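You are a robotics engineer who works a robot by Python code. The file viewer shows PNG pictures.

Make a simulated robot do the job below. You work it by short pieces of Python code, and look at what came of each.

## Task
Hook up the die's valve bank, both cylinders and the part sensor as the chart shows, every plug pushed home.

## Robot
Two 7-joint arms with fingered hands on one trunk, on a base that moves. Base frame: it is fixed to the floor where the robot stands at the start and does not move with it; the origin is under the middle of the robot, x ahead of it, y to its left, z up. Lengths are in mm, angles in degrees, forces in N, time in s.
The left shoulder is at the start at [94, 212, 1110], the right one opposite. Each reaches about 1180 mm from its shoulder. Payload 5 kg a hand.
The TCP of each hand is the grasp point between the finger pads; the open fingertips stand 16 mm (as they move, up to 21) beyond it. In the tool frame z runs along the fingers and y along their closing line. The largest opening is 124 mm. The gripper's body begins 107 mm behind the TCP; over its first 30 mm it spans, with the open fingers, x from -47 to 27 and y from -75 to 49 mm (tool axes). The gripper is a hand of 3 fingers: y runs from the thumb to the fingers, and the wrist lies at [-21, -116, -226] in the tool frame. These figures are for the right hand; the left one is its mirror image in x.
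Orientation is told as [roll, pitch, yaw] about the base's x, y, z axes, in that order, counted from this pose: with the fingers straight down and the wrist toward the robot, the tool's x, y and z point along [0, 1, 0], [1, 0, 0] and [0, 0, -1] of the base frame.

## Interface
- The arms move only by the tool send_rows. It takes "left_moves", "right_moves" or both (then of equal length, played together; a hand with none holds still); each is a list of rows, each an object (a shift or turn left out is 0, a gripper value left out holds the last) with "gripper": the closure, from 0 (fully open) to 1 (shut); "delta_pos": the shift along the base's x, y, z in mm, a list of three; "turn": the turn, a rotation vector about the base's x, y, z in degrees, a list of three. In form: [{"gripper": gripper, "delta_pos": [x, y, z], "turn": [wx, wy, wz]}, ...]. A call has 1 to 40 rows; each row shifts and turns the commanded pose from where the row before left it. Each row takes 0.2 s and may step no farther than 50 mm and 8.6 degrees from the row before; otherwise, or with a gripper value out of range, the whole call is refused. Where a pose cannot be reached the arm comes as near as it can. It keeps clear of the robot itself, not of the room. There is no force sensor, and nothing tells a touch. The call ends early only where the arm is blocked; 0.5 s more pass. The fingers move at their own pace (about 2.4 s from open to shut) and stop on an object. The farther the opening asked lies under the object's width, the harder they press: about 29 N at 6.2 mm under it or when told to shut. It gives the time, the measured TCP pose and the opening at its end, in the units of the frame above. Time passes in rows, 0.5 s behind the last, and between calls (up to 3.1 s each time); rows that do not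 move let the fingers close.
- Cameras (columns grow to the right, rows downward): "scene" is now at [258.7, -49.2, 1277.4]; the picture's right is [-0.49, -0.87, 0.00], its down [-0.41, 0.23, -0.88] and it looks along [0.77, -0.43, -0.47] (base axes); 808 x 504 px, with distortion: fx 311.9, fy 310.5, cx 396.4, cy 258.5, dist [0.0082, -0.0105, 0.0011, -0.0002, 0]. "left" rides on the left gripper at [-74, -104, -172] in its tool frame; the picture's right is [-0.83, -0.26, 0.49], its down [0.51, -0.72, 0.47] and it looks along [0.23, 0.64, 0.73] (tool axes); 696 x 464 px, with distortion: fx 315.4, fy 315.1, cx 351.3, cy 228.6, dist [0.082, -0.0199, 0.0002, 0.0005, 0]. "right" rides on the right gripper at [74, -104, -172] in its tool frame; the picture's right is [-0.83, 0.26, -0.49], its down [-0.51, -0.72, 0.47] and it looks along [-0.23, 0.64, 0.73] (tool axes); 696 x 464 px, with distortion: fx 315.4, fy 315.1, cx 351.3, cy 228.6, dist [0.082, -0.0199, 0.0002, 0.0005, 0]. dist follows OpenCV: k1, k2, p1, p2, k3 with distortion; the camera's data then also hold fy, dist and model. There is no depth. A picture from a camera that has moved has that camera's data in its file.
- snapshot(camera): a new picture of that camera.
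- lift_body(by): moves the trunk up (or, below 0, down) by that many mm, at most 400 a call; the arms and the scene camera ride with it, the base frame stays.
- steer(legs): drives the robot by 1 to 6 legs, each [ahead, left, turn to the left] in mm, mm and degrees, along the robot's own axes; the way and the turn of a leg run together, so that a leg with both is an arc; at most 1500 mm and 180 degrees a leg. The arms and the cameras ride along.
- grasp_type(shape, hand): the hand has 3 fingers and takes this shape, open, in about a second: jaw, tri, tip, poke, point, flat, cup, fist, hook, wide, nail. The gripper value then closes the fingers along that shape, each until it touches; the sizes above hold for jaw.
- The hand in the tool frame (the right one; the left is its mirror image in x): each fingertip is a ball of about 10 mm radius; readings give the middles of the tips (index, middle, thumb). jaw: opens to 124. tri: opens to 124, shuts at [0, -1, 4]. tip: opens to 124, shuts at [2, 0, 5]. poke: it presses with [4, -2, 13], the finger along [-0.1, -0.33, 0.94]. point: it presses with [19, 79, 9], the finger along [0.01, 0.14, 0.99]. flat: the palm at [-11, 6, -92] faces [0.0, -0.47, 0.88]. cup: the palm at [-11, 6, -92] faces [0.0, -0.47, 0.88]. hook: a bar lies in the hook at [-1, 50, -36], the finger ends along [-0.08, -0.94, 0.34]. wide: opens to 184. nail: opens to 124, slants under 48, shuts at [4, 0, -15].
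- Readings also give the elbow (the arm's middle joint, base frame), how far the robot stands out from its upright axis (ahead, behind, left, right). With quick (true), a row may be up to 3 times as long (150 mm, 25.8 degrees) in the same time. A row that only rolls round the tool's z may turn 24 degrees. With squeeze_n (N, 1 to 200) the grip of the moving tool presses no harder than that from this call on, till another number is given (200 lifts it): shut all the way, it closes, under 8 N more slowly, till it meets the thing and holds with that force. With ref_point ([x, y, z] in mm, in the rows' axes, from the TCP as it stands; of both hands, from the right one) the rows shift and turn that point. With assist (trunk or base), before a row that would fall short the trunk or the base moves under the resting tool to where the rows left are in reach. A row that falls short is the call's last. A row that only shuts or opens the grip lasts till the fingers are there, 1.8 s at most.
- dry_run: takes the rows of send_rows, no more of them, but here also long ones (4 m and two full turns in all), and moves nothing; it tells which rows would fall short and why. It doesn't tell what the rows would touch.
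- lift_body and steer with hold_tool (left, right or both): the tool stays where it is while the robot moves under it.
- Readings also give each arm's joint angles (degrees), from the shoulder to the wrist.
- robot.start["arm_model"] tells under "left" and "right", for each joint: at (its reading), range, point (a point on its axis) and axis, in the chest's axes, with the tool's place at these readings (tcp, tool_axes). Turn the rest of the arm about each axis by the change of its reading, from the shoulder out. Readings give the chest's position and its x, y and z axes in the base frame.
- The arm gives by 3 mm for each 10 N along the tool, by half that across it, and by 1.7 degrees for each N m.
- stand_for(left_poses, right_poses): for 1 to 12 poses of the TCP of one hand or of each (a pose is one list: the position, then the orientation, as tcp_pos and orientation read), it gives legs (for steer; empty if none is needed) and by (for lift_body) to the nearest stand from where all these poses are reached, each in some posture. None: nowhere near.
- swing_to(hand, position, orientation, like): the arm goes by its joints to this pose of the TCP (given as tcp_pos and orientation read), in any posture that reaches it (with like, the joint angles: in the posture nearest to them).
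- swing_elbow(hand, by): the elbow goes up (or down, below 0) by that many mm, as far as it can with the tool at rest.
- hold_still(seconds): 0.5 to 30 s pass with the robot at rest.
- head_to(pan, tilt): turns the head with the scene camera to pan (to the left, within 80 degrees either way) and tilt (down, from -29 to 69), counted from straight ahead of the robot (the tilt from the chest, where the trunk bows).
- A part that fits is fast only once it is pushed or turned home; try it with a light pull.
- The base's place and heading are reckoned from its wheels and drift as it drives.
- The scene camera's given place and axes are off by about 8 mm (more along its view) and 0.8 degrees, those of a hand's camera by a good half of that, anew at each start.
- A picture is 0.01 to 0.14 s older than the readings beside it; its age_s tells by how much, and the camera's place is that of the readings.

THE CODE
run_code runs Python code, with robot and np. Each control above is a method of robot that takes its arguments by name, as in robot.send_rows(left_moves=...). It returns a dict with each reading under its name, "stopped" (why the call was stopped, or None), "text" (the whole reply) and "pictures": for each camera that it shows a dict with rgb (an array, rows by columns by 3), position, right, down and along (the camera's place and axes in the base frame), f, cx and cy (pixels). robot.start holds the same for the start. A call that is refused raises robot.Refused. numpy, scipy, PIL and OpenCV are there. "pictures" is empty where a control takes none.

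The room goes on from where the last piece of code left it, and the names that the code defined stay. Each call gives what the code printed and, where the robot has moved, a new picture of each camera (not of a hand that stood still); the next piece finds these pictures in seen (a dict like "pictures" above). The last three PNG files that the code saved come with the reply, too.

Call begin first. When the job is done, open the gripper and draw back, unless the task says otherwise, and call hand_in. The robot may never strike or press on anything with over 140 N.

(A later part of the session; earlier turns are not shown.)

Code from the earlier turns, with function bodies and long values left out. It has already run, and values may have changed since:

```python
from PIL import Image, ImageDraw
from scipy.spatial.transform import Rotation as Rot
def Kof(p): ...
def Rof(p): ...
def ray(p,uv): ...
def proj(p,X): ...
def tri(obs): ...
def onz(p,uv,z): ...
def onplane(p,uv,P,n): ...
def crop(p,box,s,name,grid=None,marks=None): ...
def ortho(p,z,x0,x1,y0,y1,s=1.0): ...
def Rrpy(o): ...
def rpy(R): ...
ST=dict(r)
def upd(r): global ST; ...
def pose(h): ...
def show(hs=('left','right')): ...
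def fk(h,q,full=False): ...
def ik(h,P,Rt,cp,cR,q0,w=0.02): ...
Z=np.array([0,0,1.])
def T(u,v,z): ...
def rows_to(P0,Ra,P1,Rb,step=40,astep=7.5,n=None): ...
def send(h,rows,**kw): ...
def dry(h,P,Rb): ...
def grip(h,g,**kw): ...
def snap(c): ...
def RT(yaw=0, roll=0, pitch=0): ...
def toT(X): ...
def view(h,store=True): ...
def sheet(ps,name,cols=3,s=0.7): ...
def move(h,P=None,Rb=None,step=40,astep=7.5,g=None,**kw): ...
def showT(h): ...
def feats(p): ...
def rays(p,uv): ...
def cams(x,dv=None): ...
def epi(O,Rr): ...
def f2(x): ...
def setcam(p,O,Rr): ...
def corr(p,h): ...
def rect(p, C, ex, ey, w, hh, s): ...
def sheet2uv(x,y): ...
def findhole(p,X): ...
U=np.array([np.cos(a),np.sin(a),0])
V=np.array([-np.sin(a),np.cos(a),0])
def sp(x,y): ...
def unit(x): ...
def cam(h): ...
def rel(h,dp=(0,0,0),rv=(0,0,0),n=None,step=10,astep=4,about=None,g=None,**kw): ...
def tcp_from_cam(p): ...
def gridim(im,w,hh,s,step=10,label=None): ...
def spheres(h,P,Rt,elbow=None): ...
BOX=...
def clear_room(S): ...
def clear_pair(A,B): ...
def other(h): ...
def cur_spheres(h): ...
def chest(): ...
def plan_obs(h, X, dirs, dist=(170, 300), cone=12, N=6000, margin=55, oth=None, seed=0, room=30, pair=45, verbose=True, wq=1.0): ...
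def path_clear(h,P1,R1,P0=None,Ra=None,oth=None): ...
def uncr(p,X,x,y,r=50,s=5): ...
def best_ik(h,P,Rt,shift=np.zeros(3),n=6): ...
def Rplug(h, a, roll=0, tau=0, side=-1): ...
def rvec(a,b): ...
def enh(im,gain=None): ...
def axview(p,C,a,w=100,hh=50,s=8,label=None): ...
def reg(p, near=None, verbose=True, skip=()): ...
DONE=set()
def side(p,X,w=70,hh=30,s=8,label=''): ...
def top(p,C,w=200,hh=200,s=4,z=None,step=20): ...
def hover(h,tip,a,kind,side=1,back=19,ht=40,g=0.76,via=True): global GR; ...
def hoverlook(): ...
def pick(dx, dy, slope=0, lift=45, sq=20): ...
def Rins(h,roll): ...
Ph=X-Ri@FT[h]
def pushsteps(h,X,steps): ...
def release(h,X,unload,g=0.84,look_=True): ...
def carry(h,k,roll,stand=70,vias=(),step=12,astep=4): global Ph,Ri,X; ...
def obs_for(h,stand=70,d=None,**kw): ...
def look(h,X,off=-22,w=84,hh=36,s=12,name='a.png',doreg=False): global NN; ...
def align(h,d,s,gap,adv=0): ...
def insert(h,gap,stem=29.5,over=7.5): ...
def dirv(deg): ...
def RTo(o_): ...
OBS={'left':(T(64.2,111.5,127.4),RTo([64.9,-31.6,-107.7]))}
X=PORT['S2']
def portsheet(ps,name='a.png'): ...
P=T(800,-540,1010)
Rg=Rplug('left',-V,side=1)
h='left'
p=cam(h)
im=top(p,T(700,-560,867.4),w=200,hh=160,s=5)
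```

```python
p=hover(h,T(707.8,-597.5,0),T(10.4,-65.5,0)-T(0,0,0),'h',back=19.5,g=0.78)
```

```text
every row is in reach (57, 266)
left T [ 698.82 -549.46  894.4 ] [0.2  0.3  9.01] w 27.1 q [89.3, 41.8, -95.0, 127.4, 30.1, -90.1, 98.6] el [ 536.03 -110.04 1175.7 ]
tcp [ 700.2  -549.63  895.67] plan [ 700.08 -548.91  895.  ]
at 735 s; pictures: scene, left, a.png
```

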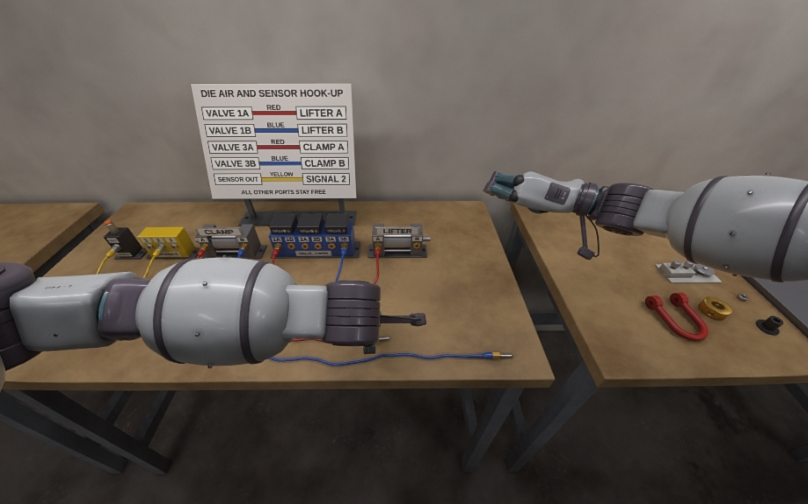

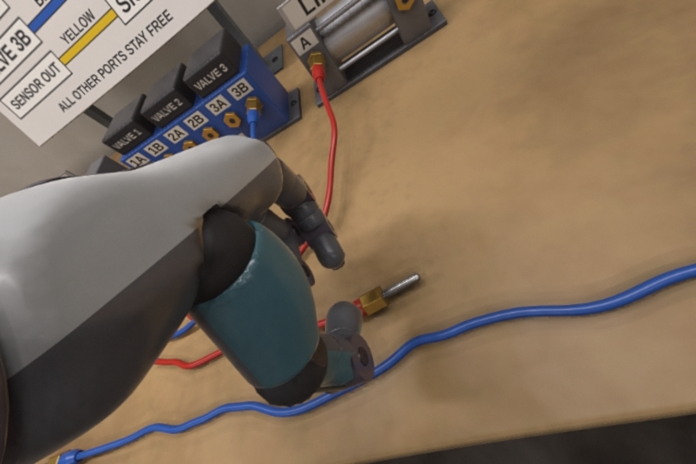

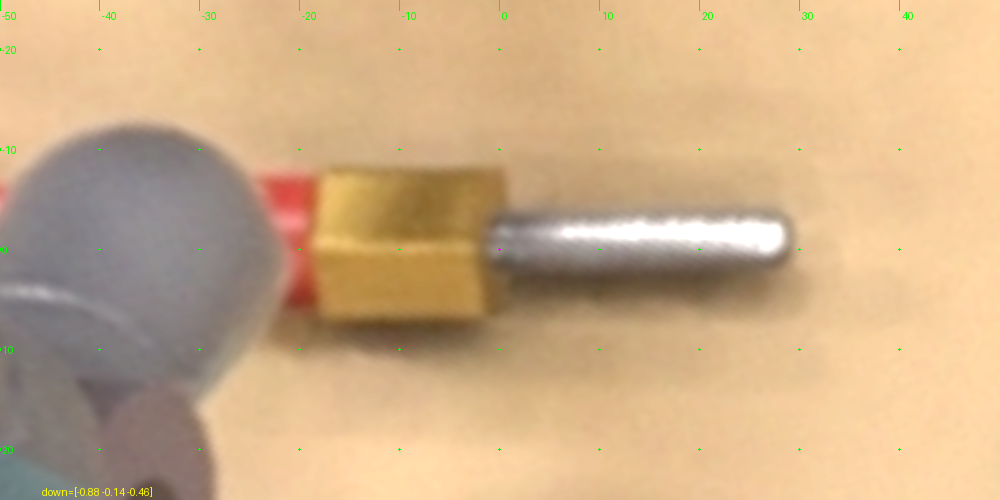

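```python
pick(-0.6,-0.7,-0.01,lift=45)
```

```text
left T [ 699.54 -547.48  854.7 ] [ 0.1  -0.1   9.81] w 28.2 q [86.4, 41.3, -97.0, 124.9, 25.9, -88.2, 100.2] el [ 529.43 -112.21 1154.5 ]
widths [10.9, 8.7, 6.4, 5.8, 5.4, 5.4]
left T [ 699.34 -545.99  898.5 ] [0.1  0.   9.71] w 5.4 q [88.9, 42.0, -94.6, 127.6, 30.0, -90.7, 98.9] el [ 535.01 -110.56 1175.8 ]
at 744 s; pictures: scene, left, a.png
```

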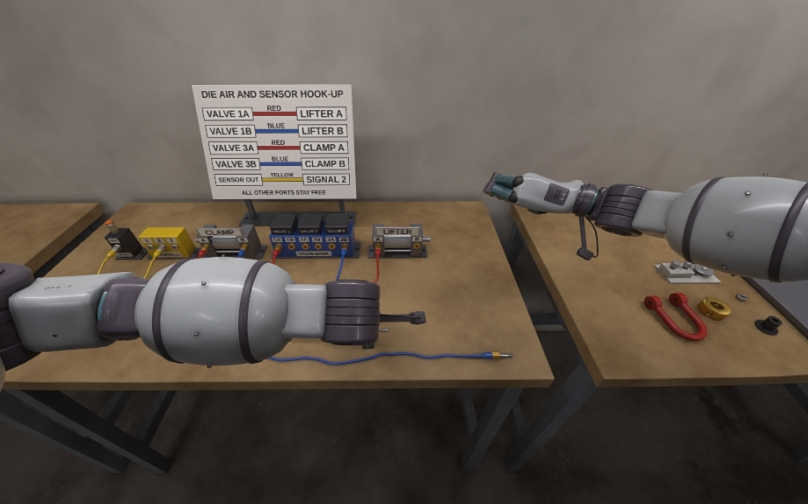

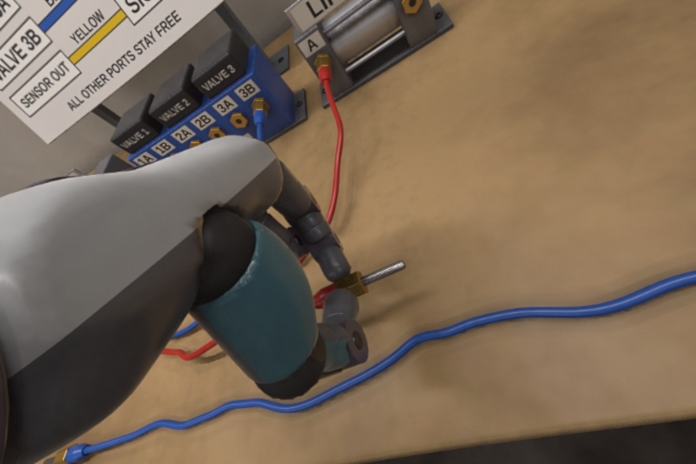

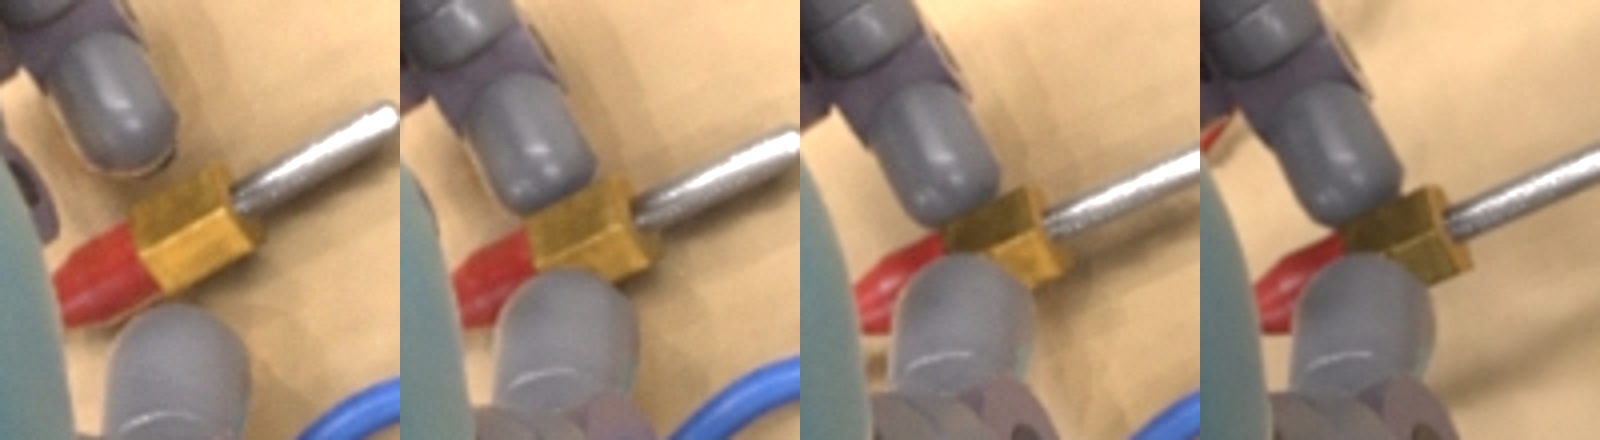

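```python
P0,R0=pose(h)
Ri=Rins(h,-25)
def slerp(Ra,Rb,t): return Rot.from_rotvec(Rot.from_matrix(Rb@Ra.T).as_rotvec()*t).as_matrix()@Ra
ok=carry(h,'3A',-25,stand=70,vias=[(T(715,-520,945),slerp(R0,Ri,0.15)),(T(790,-455,965),slerp(R0,Ri,0.65)),(T(865,-430,945),Ri)])
print(ok)
```

```text
every row is in reach
left T [ 886.5  -432.89  900.5 ] [-6.5  25.6  92.11] w 4.4 q [82.6, 39.5, -70.8, 93.1, 58.3, -98.2, 145.0] el [ 533.84 -126.72 1148.2 ]
True
at 752 s; pictures: scene, left
```

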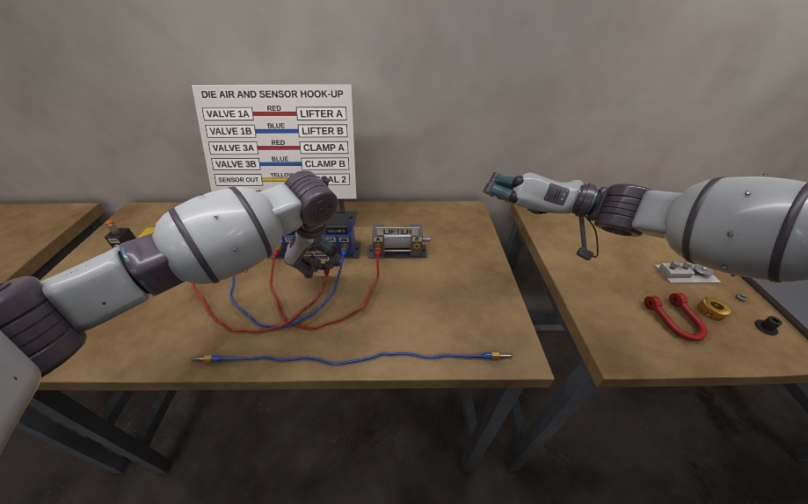

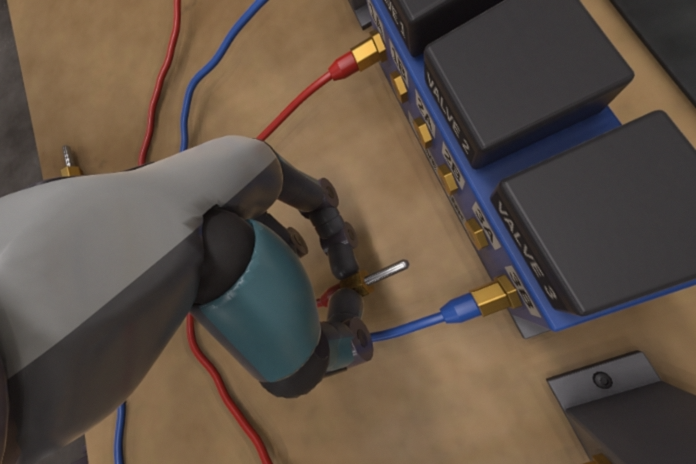

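```python
o=(X+OBS['right'][0]+25*Z-15*V,OBS['right'][1])
print(toT(o[0]),dry('right',o[0],o[1]).split('\n')[0],path_clear('right',o[0]-60*V+30*Z-40*U,o[1]),path_clear('right',o[0],o[1]))
S=spheres(h,Ph,Ri,np.array(ST['left_elbow'])) if 'left_elbow' in ST else None
print([k for k in ST.keys()])
```

```text
[1041.52 -558.96 1062.03] every row is in reach (86, 112) (43, 62)
['stopped', 'text', 'clock', 'left_tcp_pos', 'left_orientation', 'left_gripper_width', 'left_shape', 'left_fingertips', 'left_joint angles', 'left_elbow', 'right_tcp_pos', 'right_orientation', 'right_gripper_width', 'right_shape', 'right_fingertips', 'right_joint angles', 'right_elbow', 'trunk travel left (down, up)', 'robot x, y, heading', 'stands out', 'chest position', 'chest axes', 'head pan, tilt', 'pictures', "left joints allow a turn about the tool's z of", "right joints allow a turn about the tool's z of", 'taken', 'right hand out of reach, approached as far as the arm can']
at 752 s; pictures: scene
```

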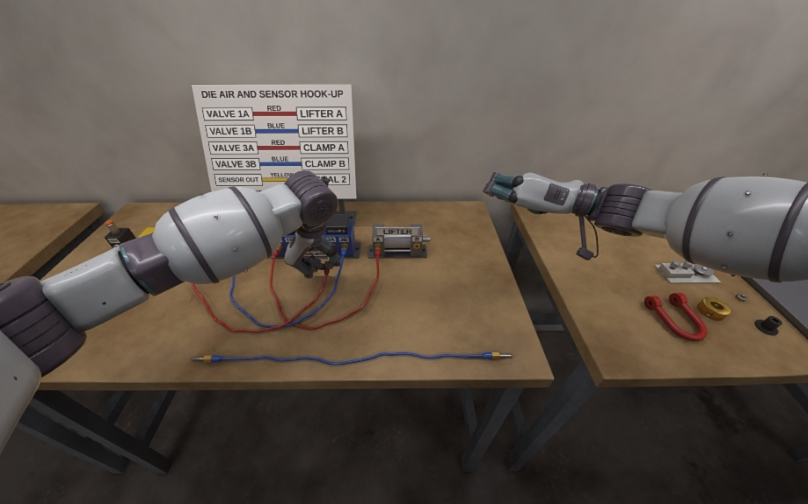

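```python
move('right',o[0]-60*V+30*Z-40*U,o[1],step=25);move('right',o[0],o[1],step=15);showT('right')
print('clear at home',path_clear(h,Ph,Ri))
rel(h,32*U,step=6);showT(h)
_=look(h,X,off=-22)
```

```text
right T [1040.65 -558.53 1061.2 ] [-65.3  -30.   108.41] w 6.7 q [100.4, 31.9, -101.0, 77.3, 42.7, 23.8, -11.5] el [  584.88 -1048.11  1233.7 ]
clear at home (3, 50)
left T [ 918.9  -432.57  902.2 ] [-6.5  25.6  92.11] w 4.4 q [84.3, 36.9, -71.0, 87.4, 58.2, -97.4, 142.0] el [ 545.57 -142.08 1148.8 ]
at 758 s; pictures: scene, right, left, a.png
```

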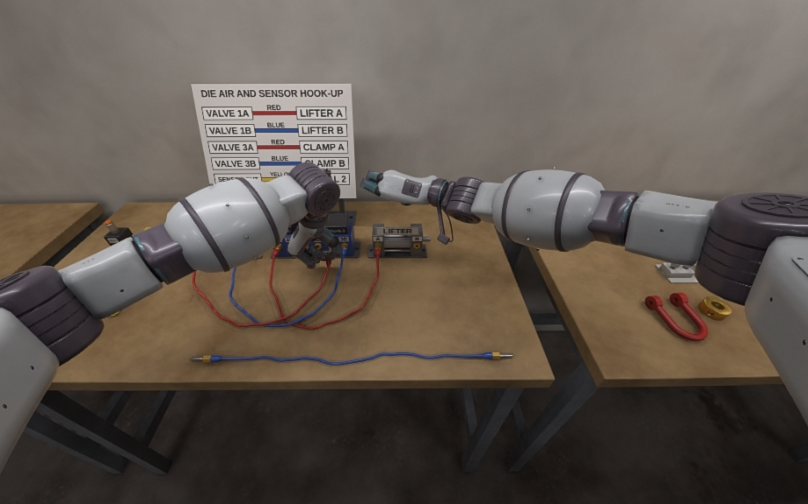

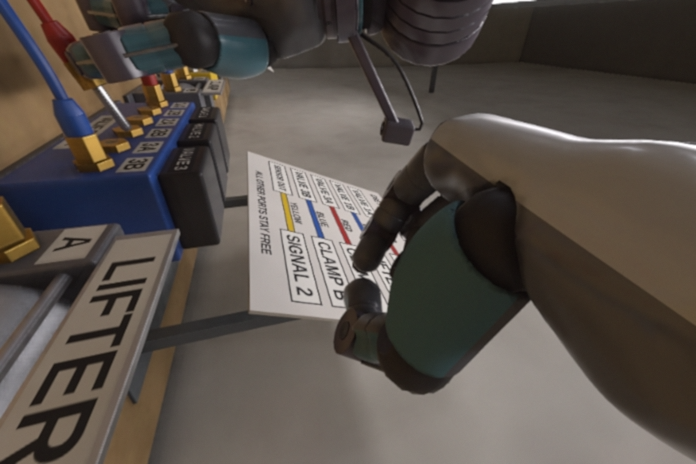

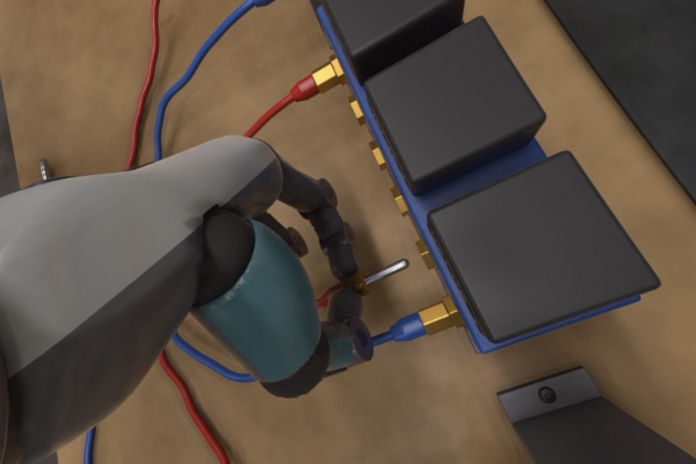

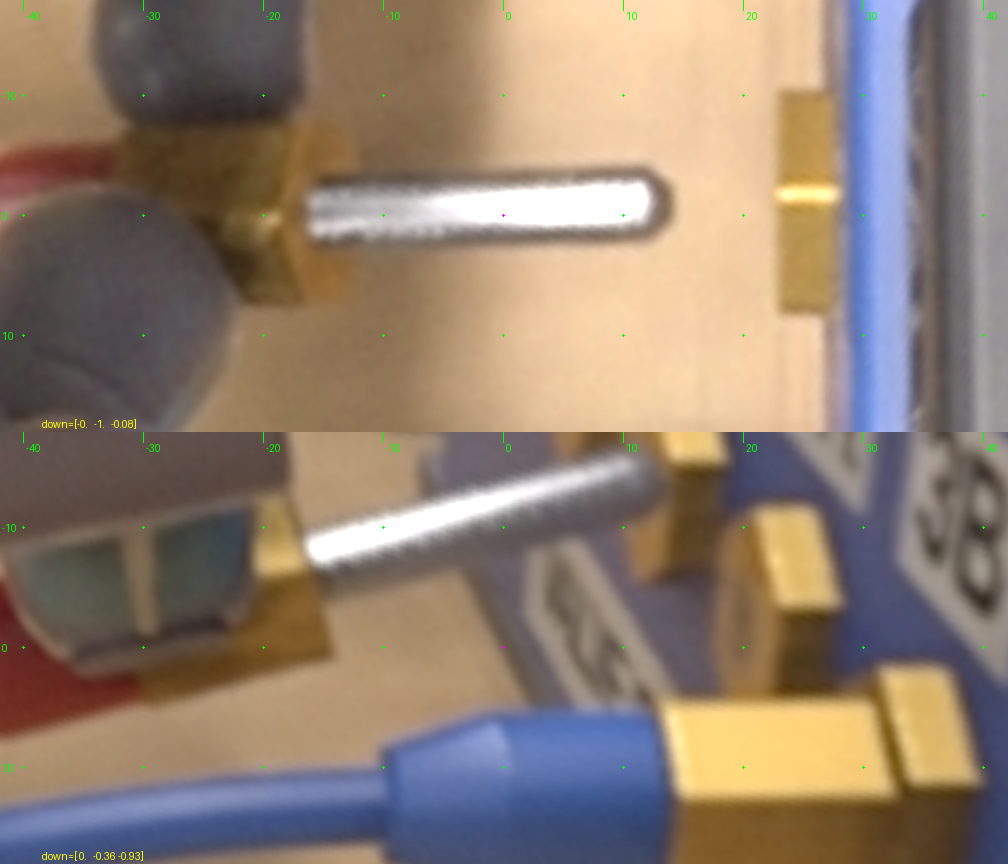

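```python
print(BOX)
align(h,[0.0,-11.4],[-0.03,-0.24],8.5,adv=0)
P,R=pose(h)
print('clear 25 ahead',path_clear(h,P+25*U,R))
print(ST['left_fingertips'])
_=look(h,X,off=-22)
```

```text
[((610, -900, 0), (1320, 370, 860)), ((977, 140, 860), (1040, 190, 975)), ((977, -15, 860), (1040, 95, 950)), ((977, -210, 860), (1050, -40, 978)), ((977, -490, 860), (1060, -262, 982)), ((977, -712, 860), (1050, -540, 978)), ((1095, -530, 860), (1250, -70, 1300)), ((1330, -2000, 0), (1400, 2000, 2000)), ((600, 400, 0), (1320, 1500, 865)), ((600, -2000, 0), (1320, -930, 900)), ((770, 20, 860), (977, 185, 920)), ((900, -295, 860), (977, -272, 920)), ((900, -200, 860), (977, -178, 920)), ((900, -92, 860), (977, -70, 920)), ((900, -573, 860), (977, -551, 920))]
offset v,z [-1.04 12.63] slope deg [ 0.53 14.54]
left T [ 914.46 -432.35  902.4 ] [ 9.1  24.2  98.31] w 4.4 q [87.3, 31.8, -71.3, 75.4, 66.9, -105.8, 134.1] el [ 572.89 -179.13 1158.4 ]
clear 25 ahead (2, 44)
[[-11.5, 9.6, -14.0], [13.4, -2.8, -71.2], [-4.9, -16.6, -15.1]]
at 760 s; pictures: scene, left, a.png
```

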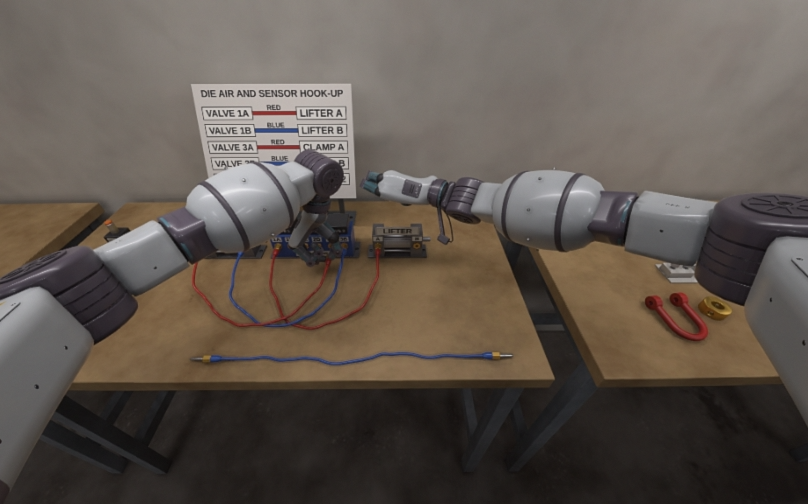

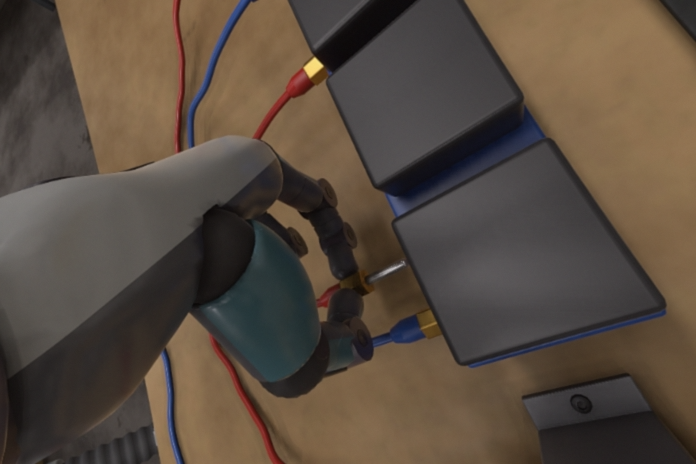

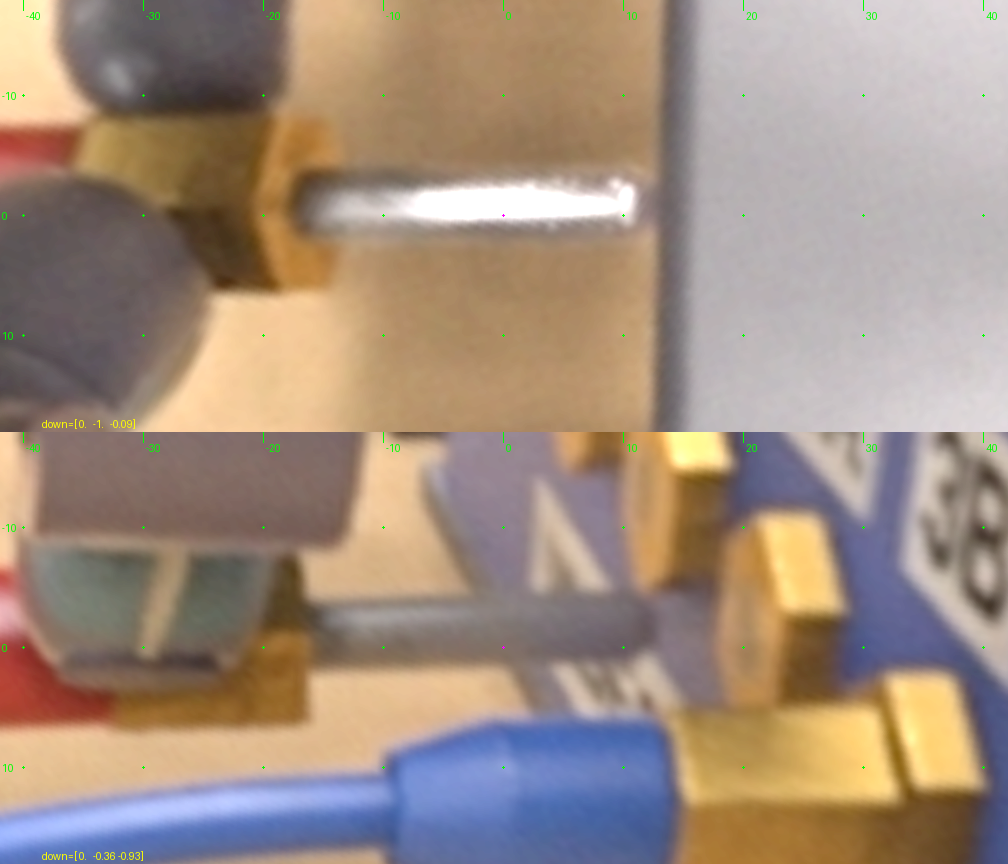

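```python
u0=pose(h)[0]@U;tot=0;ims=[]
for d in (6,8,10):
    rel(h,d*U,step=2);tot+=d;lag=tot-(pose(h)[0]@U-u0);print(tot,'lag',round(lag,1),ST[h+'_gripper_width'])
    ims+=[side(cam(other(h)),X,label='cmd %.1f'%tot),side(cam(h),X)]
    if lag>3.5:break
sheet(ims,'b.png',cols=2,s=1)
pl,pr=look(h,X,off=-22);showT(h)
Image.fromarray(pr['rgb']).save('c.png')
```

```text
6 lag -0.7 4.8
14 lag -1.7 4.7
24 lag 2.1 3.5
left T [ 936.32 -429.9   902.7 ] [ 9.1  24.2  98.41] w 3.5 q [88.2, 29.6, -71.3, 70.3, 66.1, -105.3, 131.3] el [ 588.03 -197.16 1163.9 ]
at 763 s; pictures: scene, left, b.png, a.png, c.png
```

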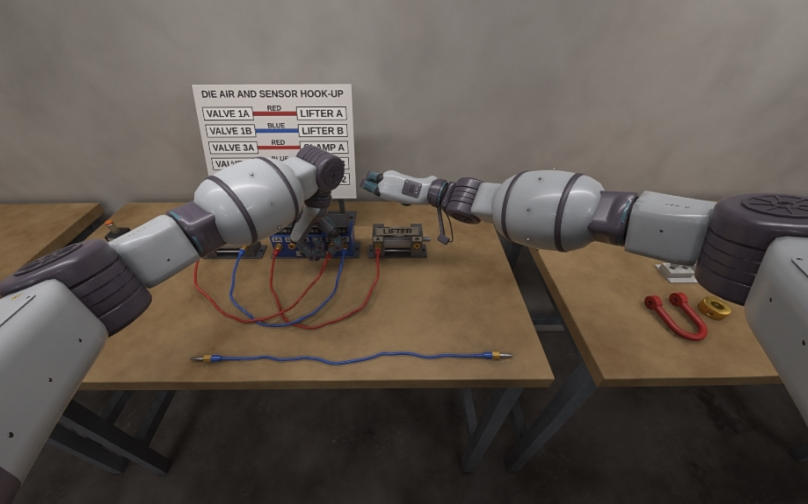

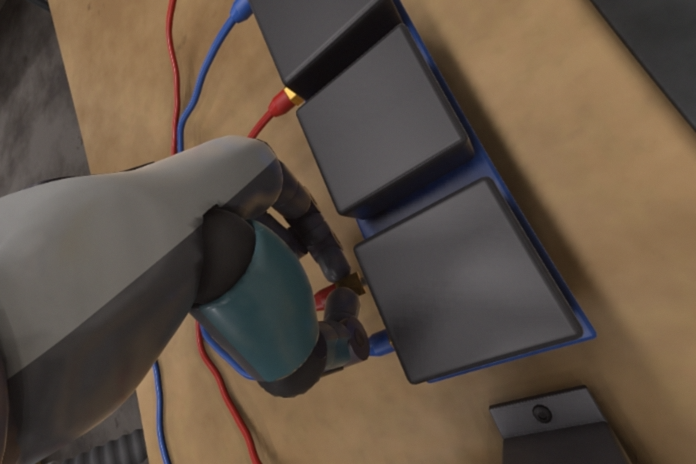

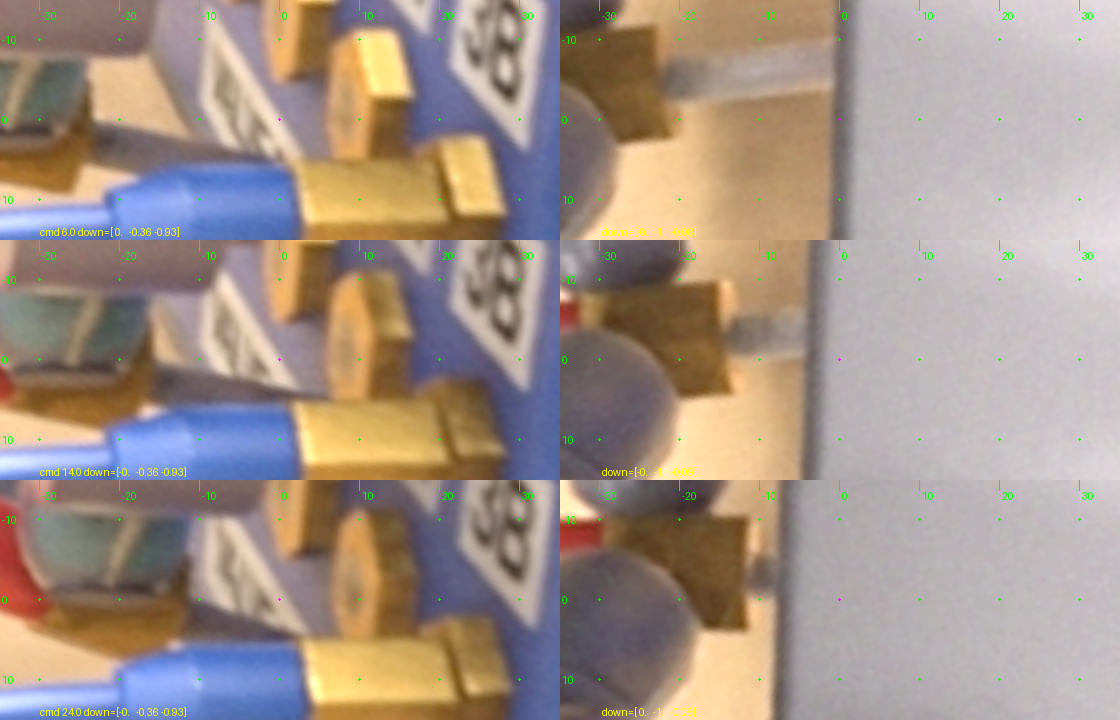

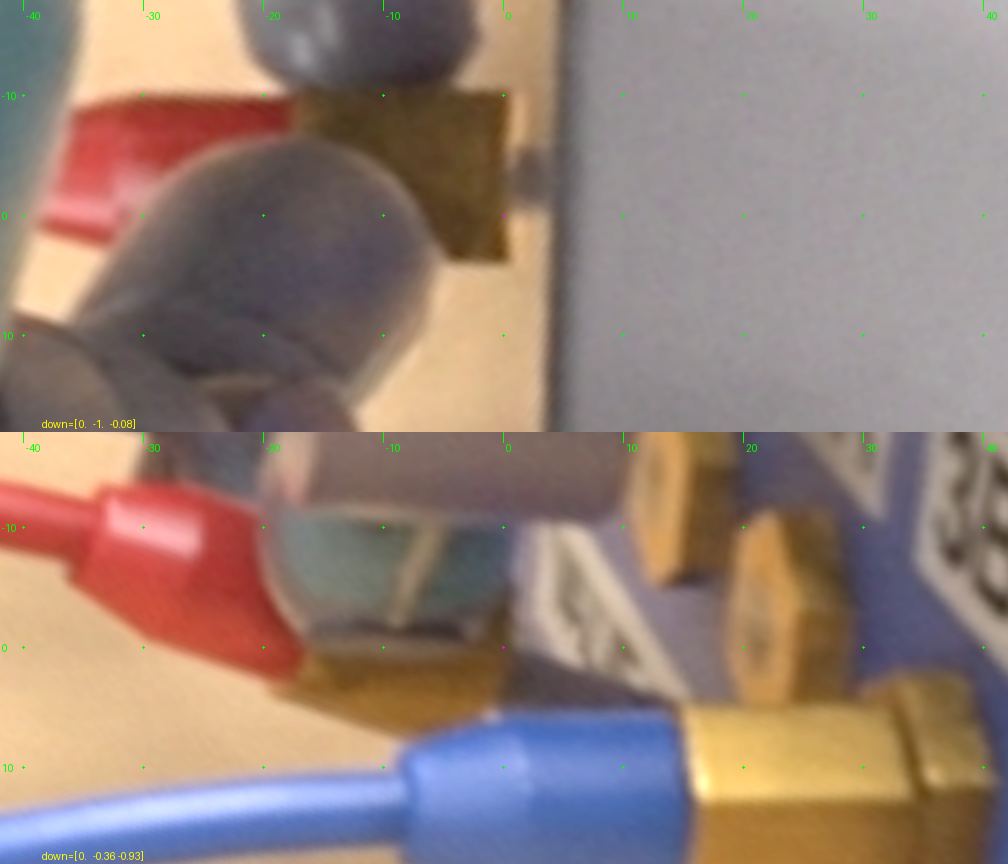

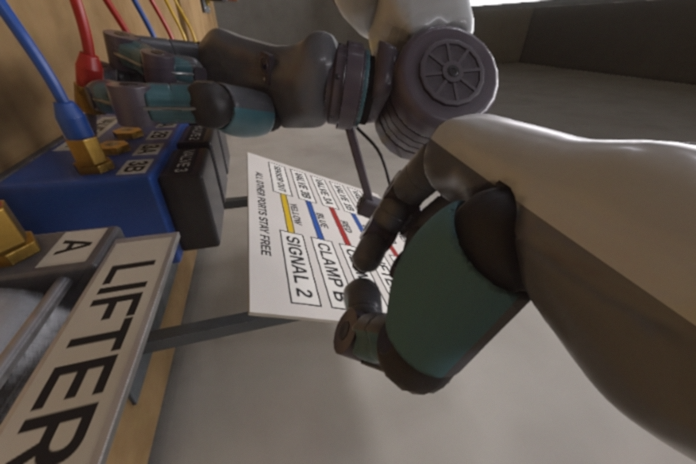

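```python
rel(h,-24*U,step=3);showT(h);print(ST['left_fingertips'])
P,R=pose(h)
rel(h,rv=17*V*(-1) if False else rvec(U,unit(U+np.tan(np.radians(17))*Z)),about=P+12*Z,astep=3);showT(h);print(ST['left_fingertips'])
_=look(h,X,off=-22)
```

```text
left T [ 916.76 -433.62  901.5 ] [ 9.1  24.1  98.21] w 3.8 q [87.4, 31.8, -71.7, 75.3, 67.0, -105.6, 134.2] el [ 575.76 -179.16 1161.8 ]
[[-8.2, 12.6, -12.4], [13.4, -2.8, -71.2], [-5.4, -15.8, -16.8]]
left T [ 918.44 -431.33  901.1 ] [-9.3  25.4  90.71] w 3.8 q [83.8, 37.8, -71.2, 89.3, 56.2, -95.9, 143.0] el [ 543.66 -139.71 1146.3 ]
[[-8.2, 12.6, -12.4], [13.4, -2.8, -71.2], [-5.4, -15.8, -16.8]]
at 767 s; pictures: scene, left, a.png
```

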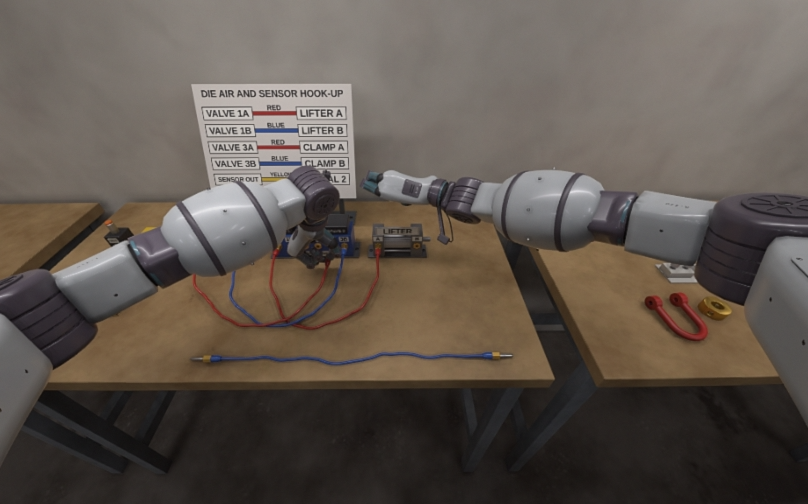

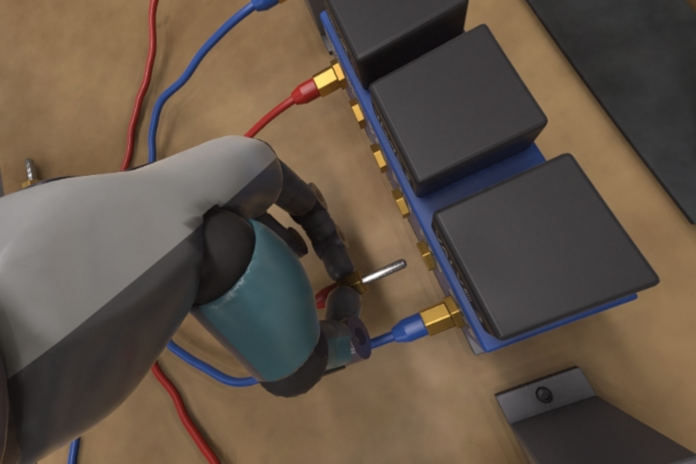

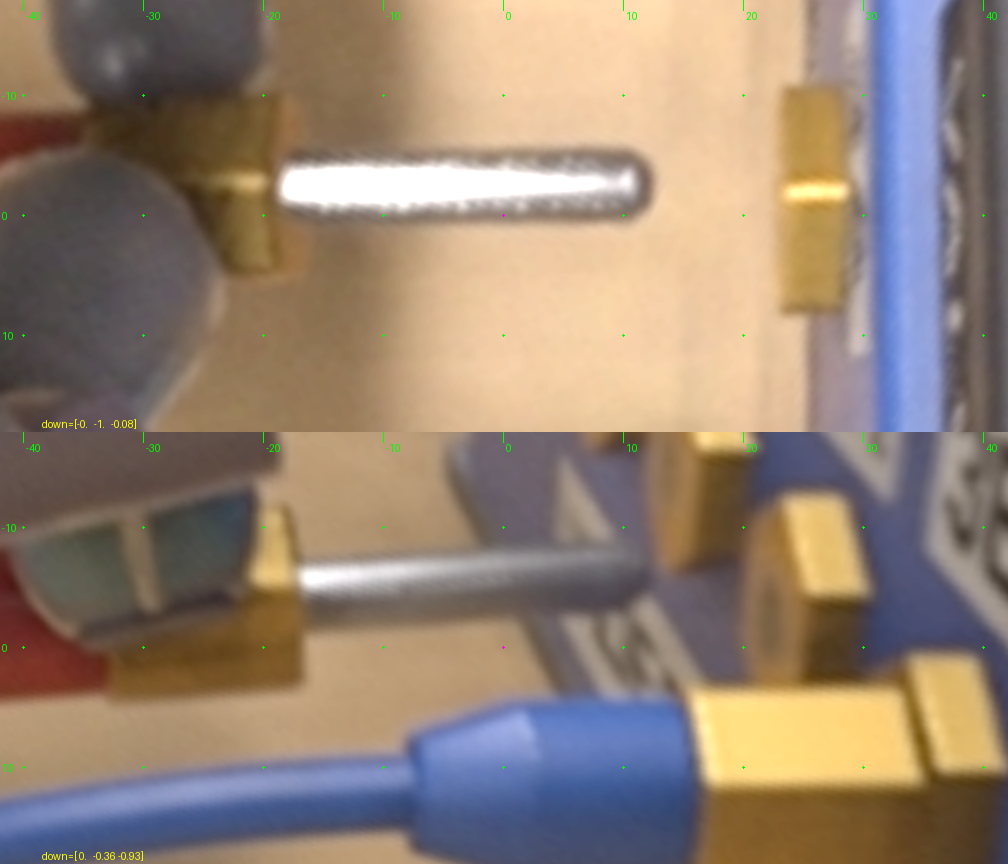

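```python
align(h,[-1.3,-3.1],[-0.005,-0.06],10.5,adv=6)
print(ST['left_fingertips'])
_=look(h,X,off=-22)
```

```text
offset v,z [1.06 2.91] slope deg [-0.02  3.7 ]
left T [ 925.07 -432.32  902.8 ] [-5.2  25.2  92.31] w 3.7 q [85.3, 36.2, -71.8, 85.4, 59.2, -97.5, 140.7] el [ 554.5  -145.75 1154.7 ]
[[-10.1, 10.4, -13.8], [13.4, -2.8, -71.2], [-5.1, -15.6, -16.0]]
at 769 s; pictures: scene, left, a.png
```

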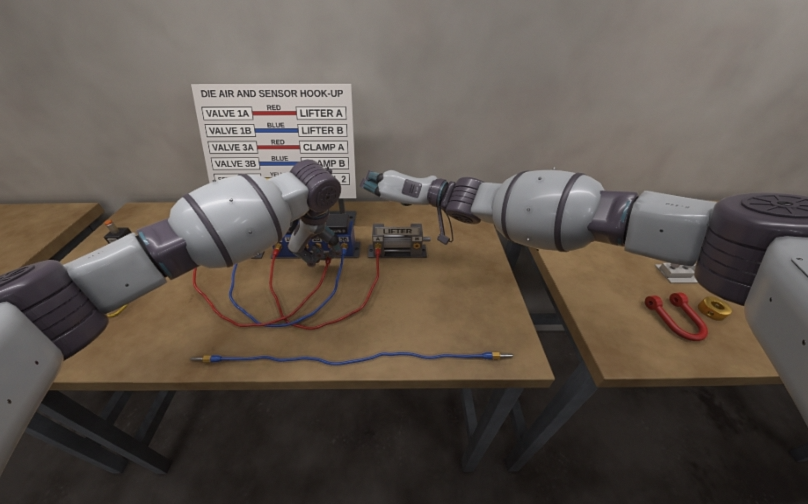

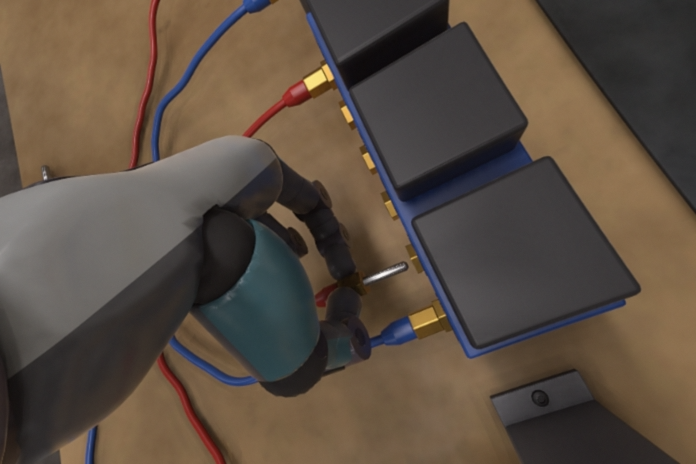

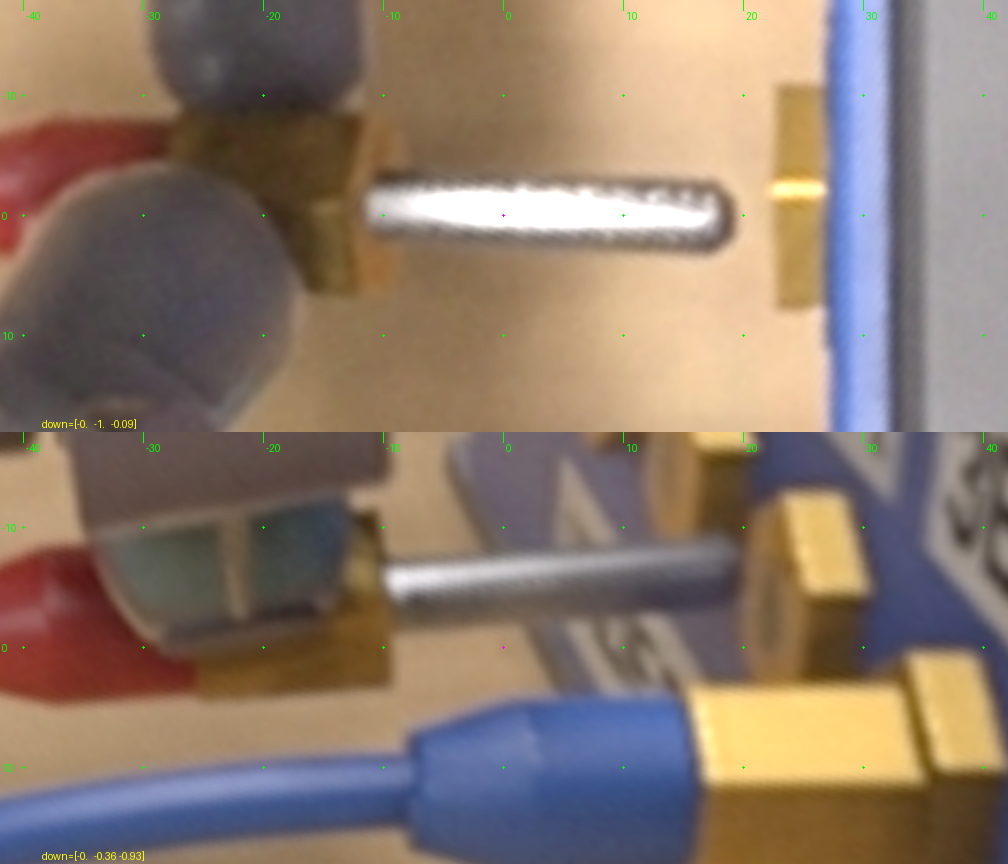

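```python
for i in range(6):
    upd(robot.hold_still(seconds=0.5));print(ST['left_fingertips'],ST['left_gripper_width'])
_=look(h,X,off=-22)
```

```text
[[-10.1, 10.4, -13.8], [13.4, -2.8, -71.2], [-5.1, -15.6, -16.0]] 3.7
[[-10.1, 10.4, -13.8], [13.4, -2.8, -71.2], [-5.1, -15.6, -16.0]] 3.7
[[-10.1, 10.4, -13.8], [13.4, -2.8, -71.2], [-5.1, -15.6, -16.0]] 3.7
[[-10.1, 10.4, -13.8], [13.4, -2.8, -71.2], [-5.1, -15.6, -16.0]] 3.8
[[-10.1, 10.4, -13.8], [13.4, -2.8, -71.2], [-5.1, -15.6, -16.0]] 3.8
[[-10.1, 10.4, -13.8], [13.4, -2.8, -71.2], [-5.1, -15.6, -16.0]] 3.9
at 772 s; pictures: scene, a.png
```

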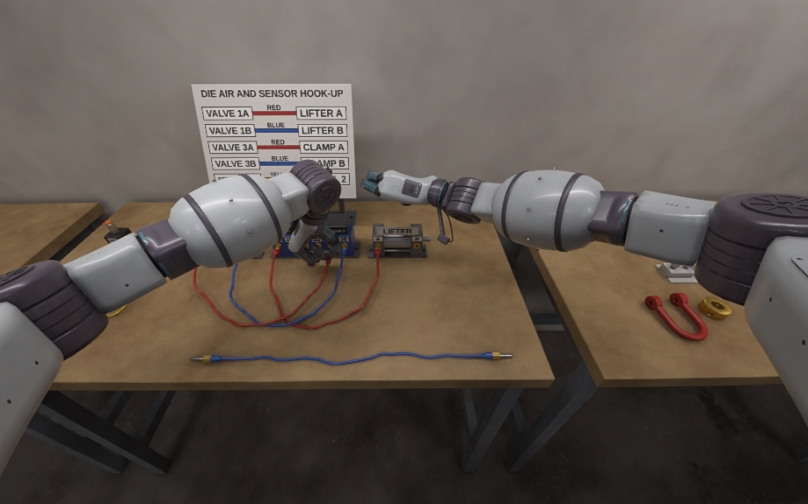

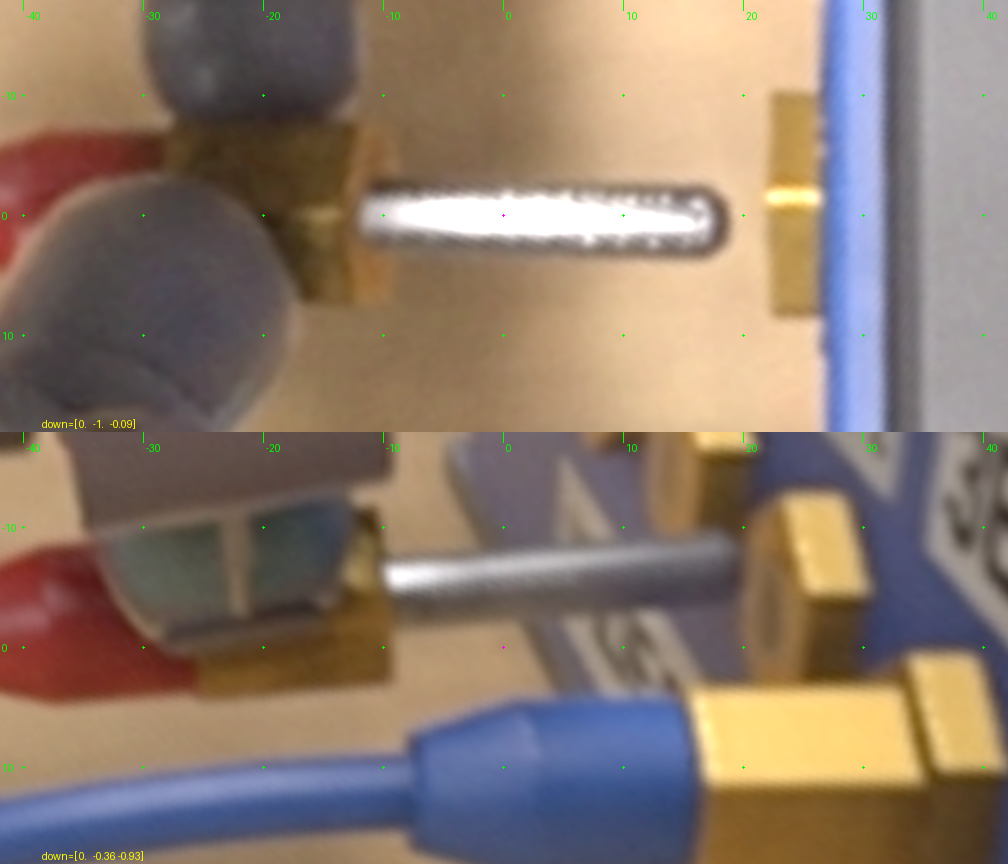

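```python
align(h,[1.6,-3.5],[0.025,-0.07],3.3,adv=0)
print(ST['left_fingertips'])
_=look(h,X,off=-22)
```

```text
offset v,z [-2.02  4.54] slope deg [-1.9   5.04]
left T [ 923.15 -432.92  903.2 ] [ 0.1  24.9  96.81] w 3.9 q [86.0, 34.2, -71.2, 81.2, 62.4, -101.1, 140.0] el [ 564.19 -161.63 1154.9 ]
[[-10.1, 10.4, -13.8], [13.4, -2.8, -71.2], [-5.1, -15.6, -16.0]]
at 773 s; pictures: scene, left, a.png
```

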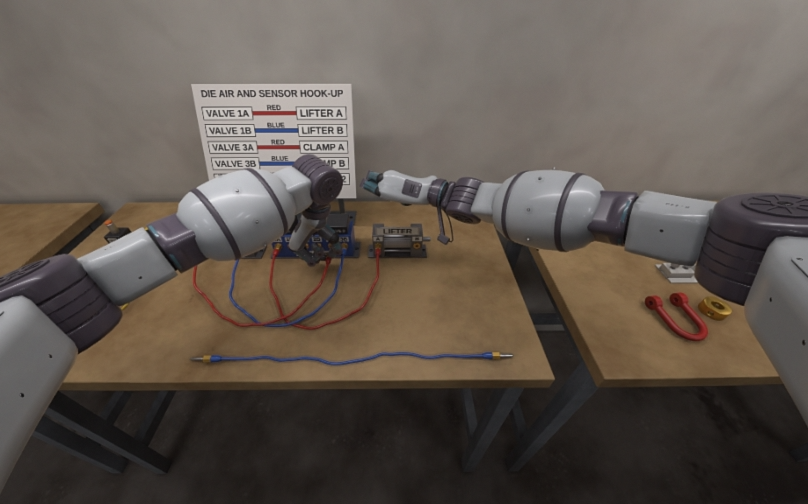

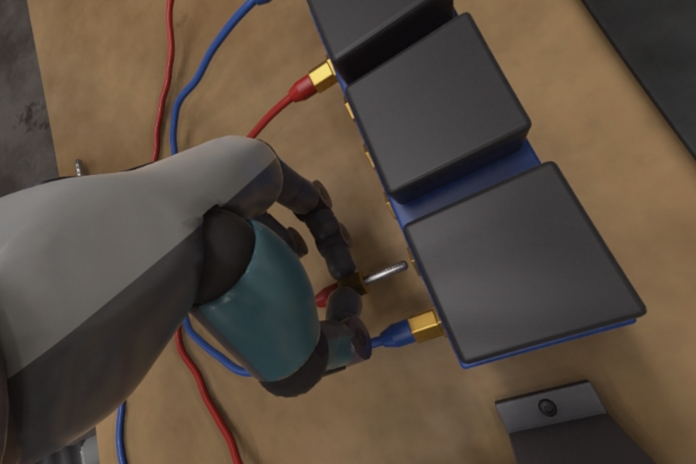

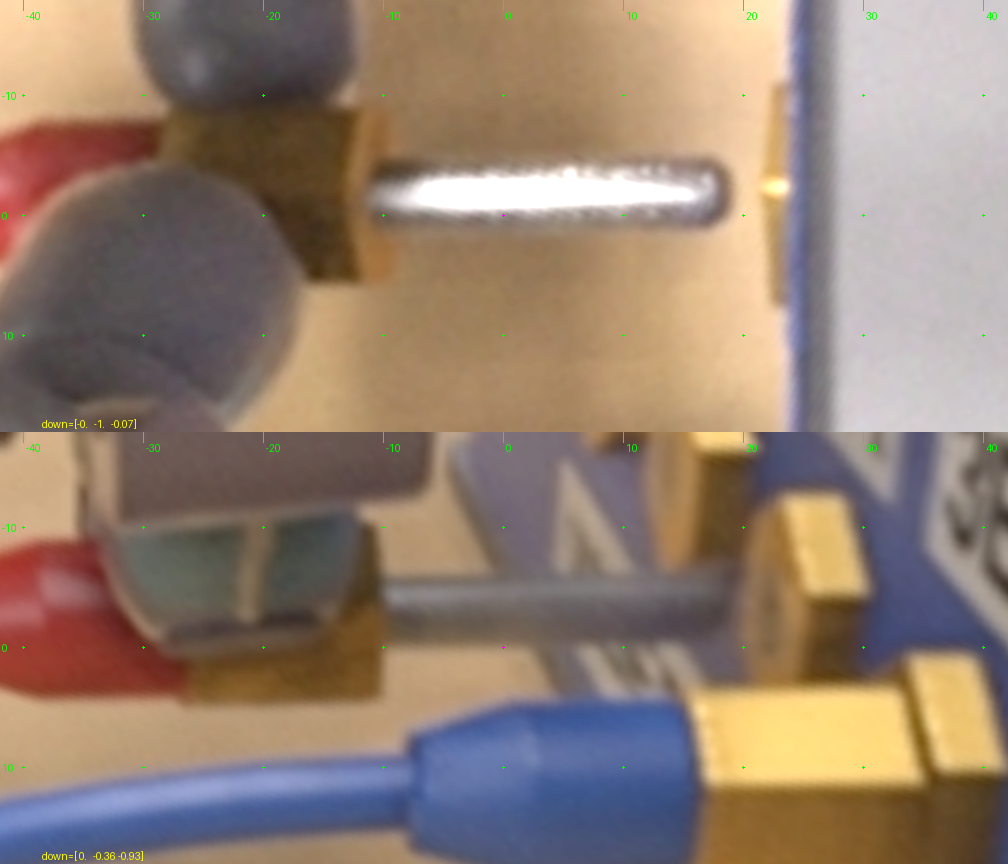

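```python
rel(h,-0.3*V-0.2*Z+7*U,step=2);showT(h);print(ST['left_fingertips'])
_=look(h,X,off=-22)
```

```text
left T [ 930.52 -431.5   899.7 ] [ 0.4  24.8  96.91] w 4.0 q [86.2, 33.6, -71.2, 79.7, 62.3, -101.0, 139.2] el [ 567.65 -166.53 1152.9 ]
[[-12.9, 11.0, -13.3], [13.4, -2.8, -71.2], [-6.9, -16.0, -14.8]]
at 774 s; pictures: scene, left, a.png
```

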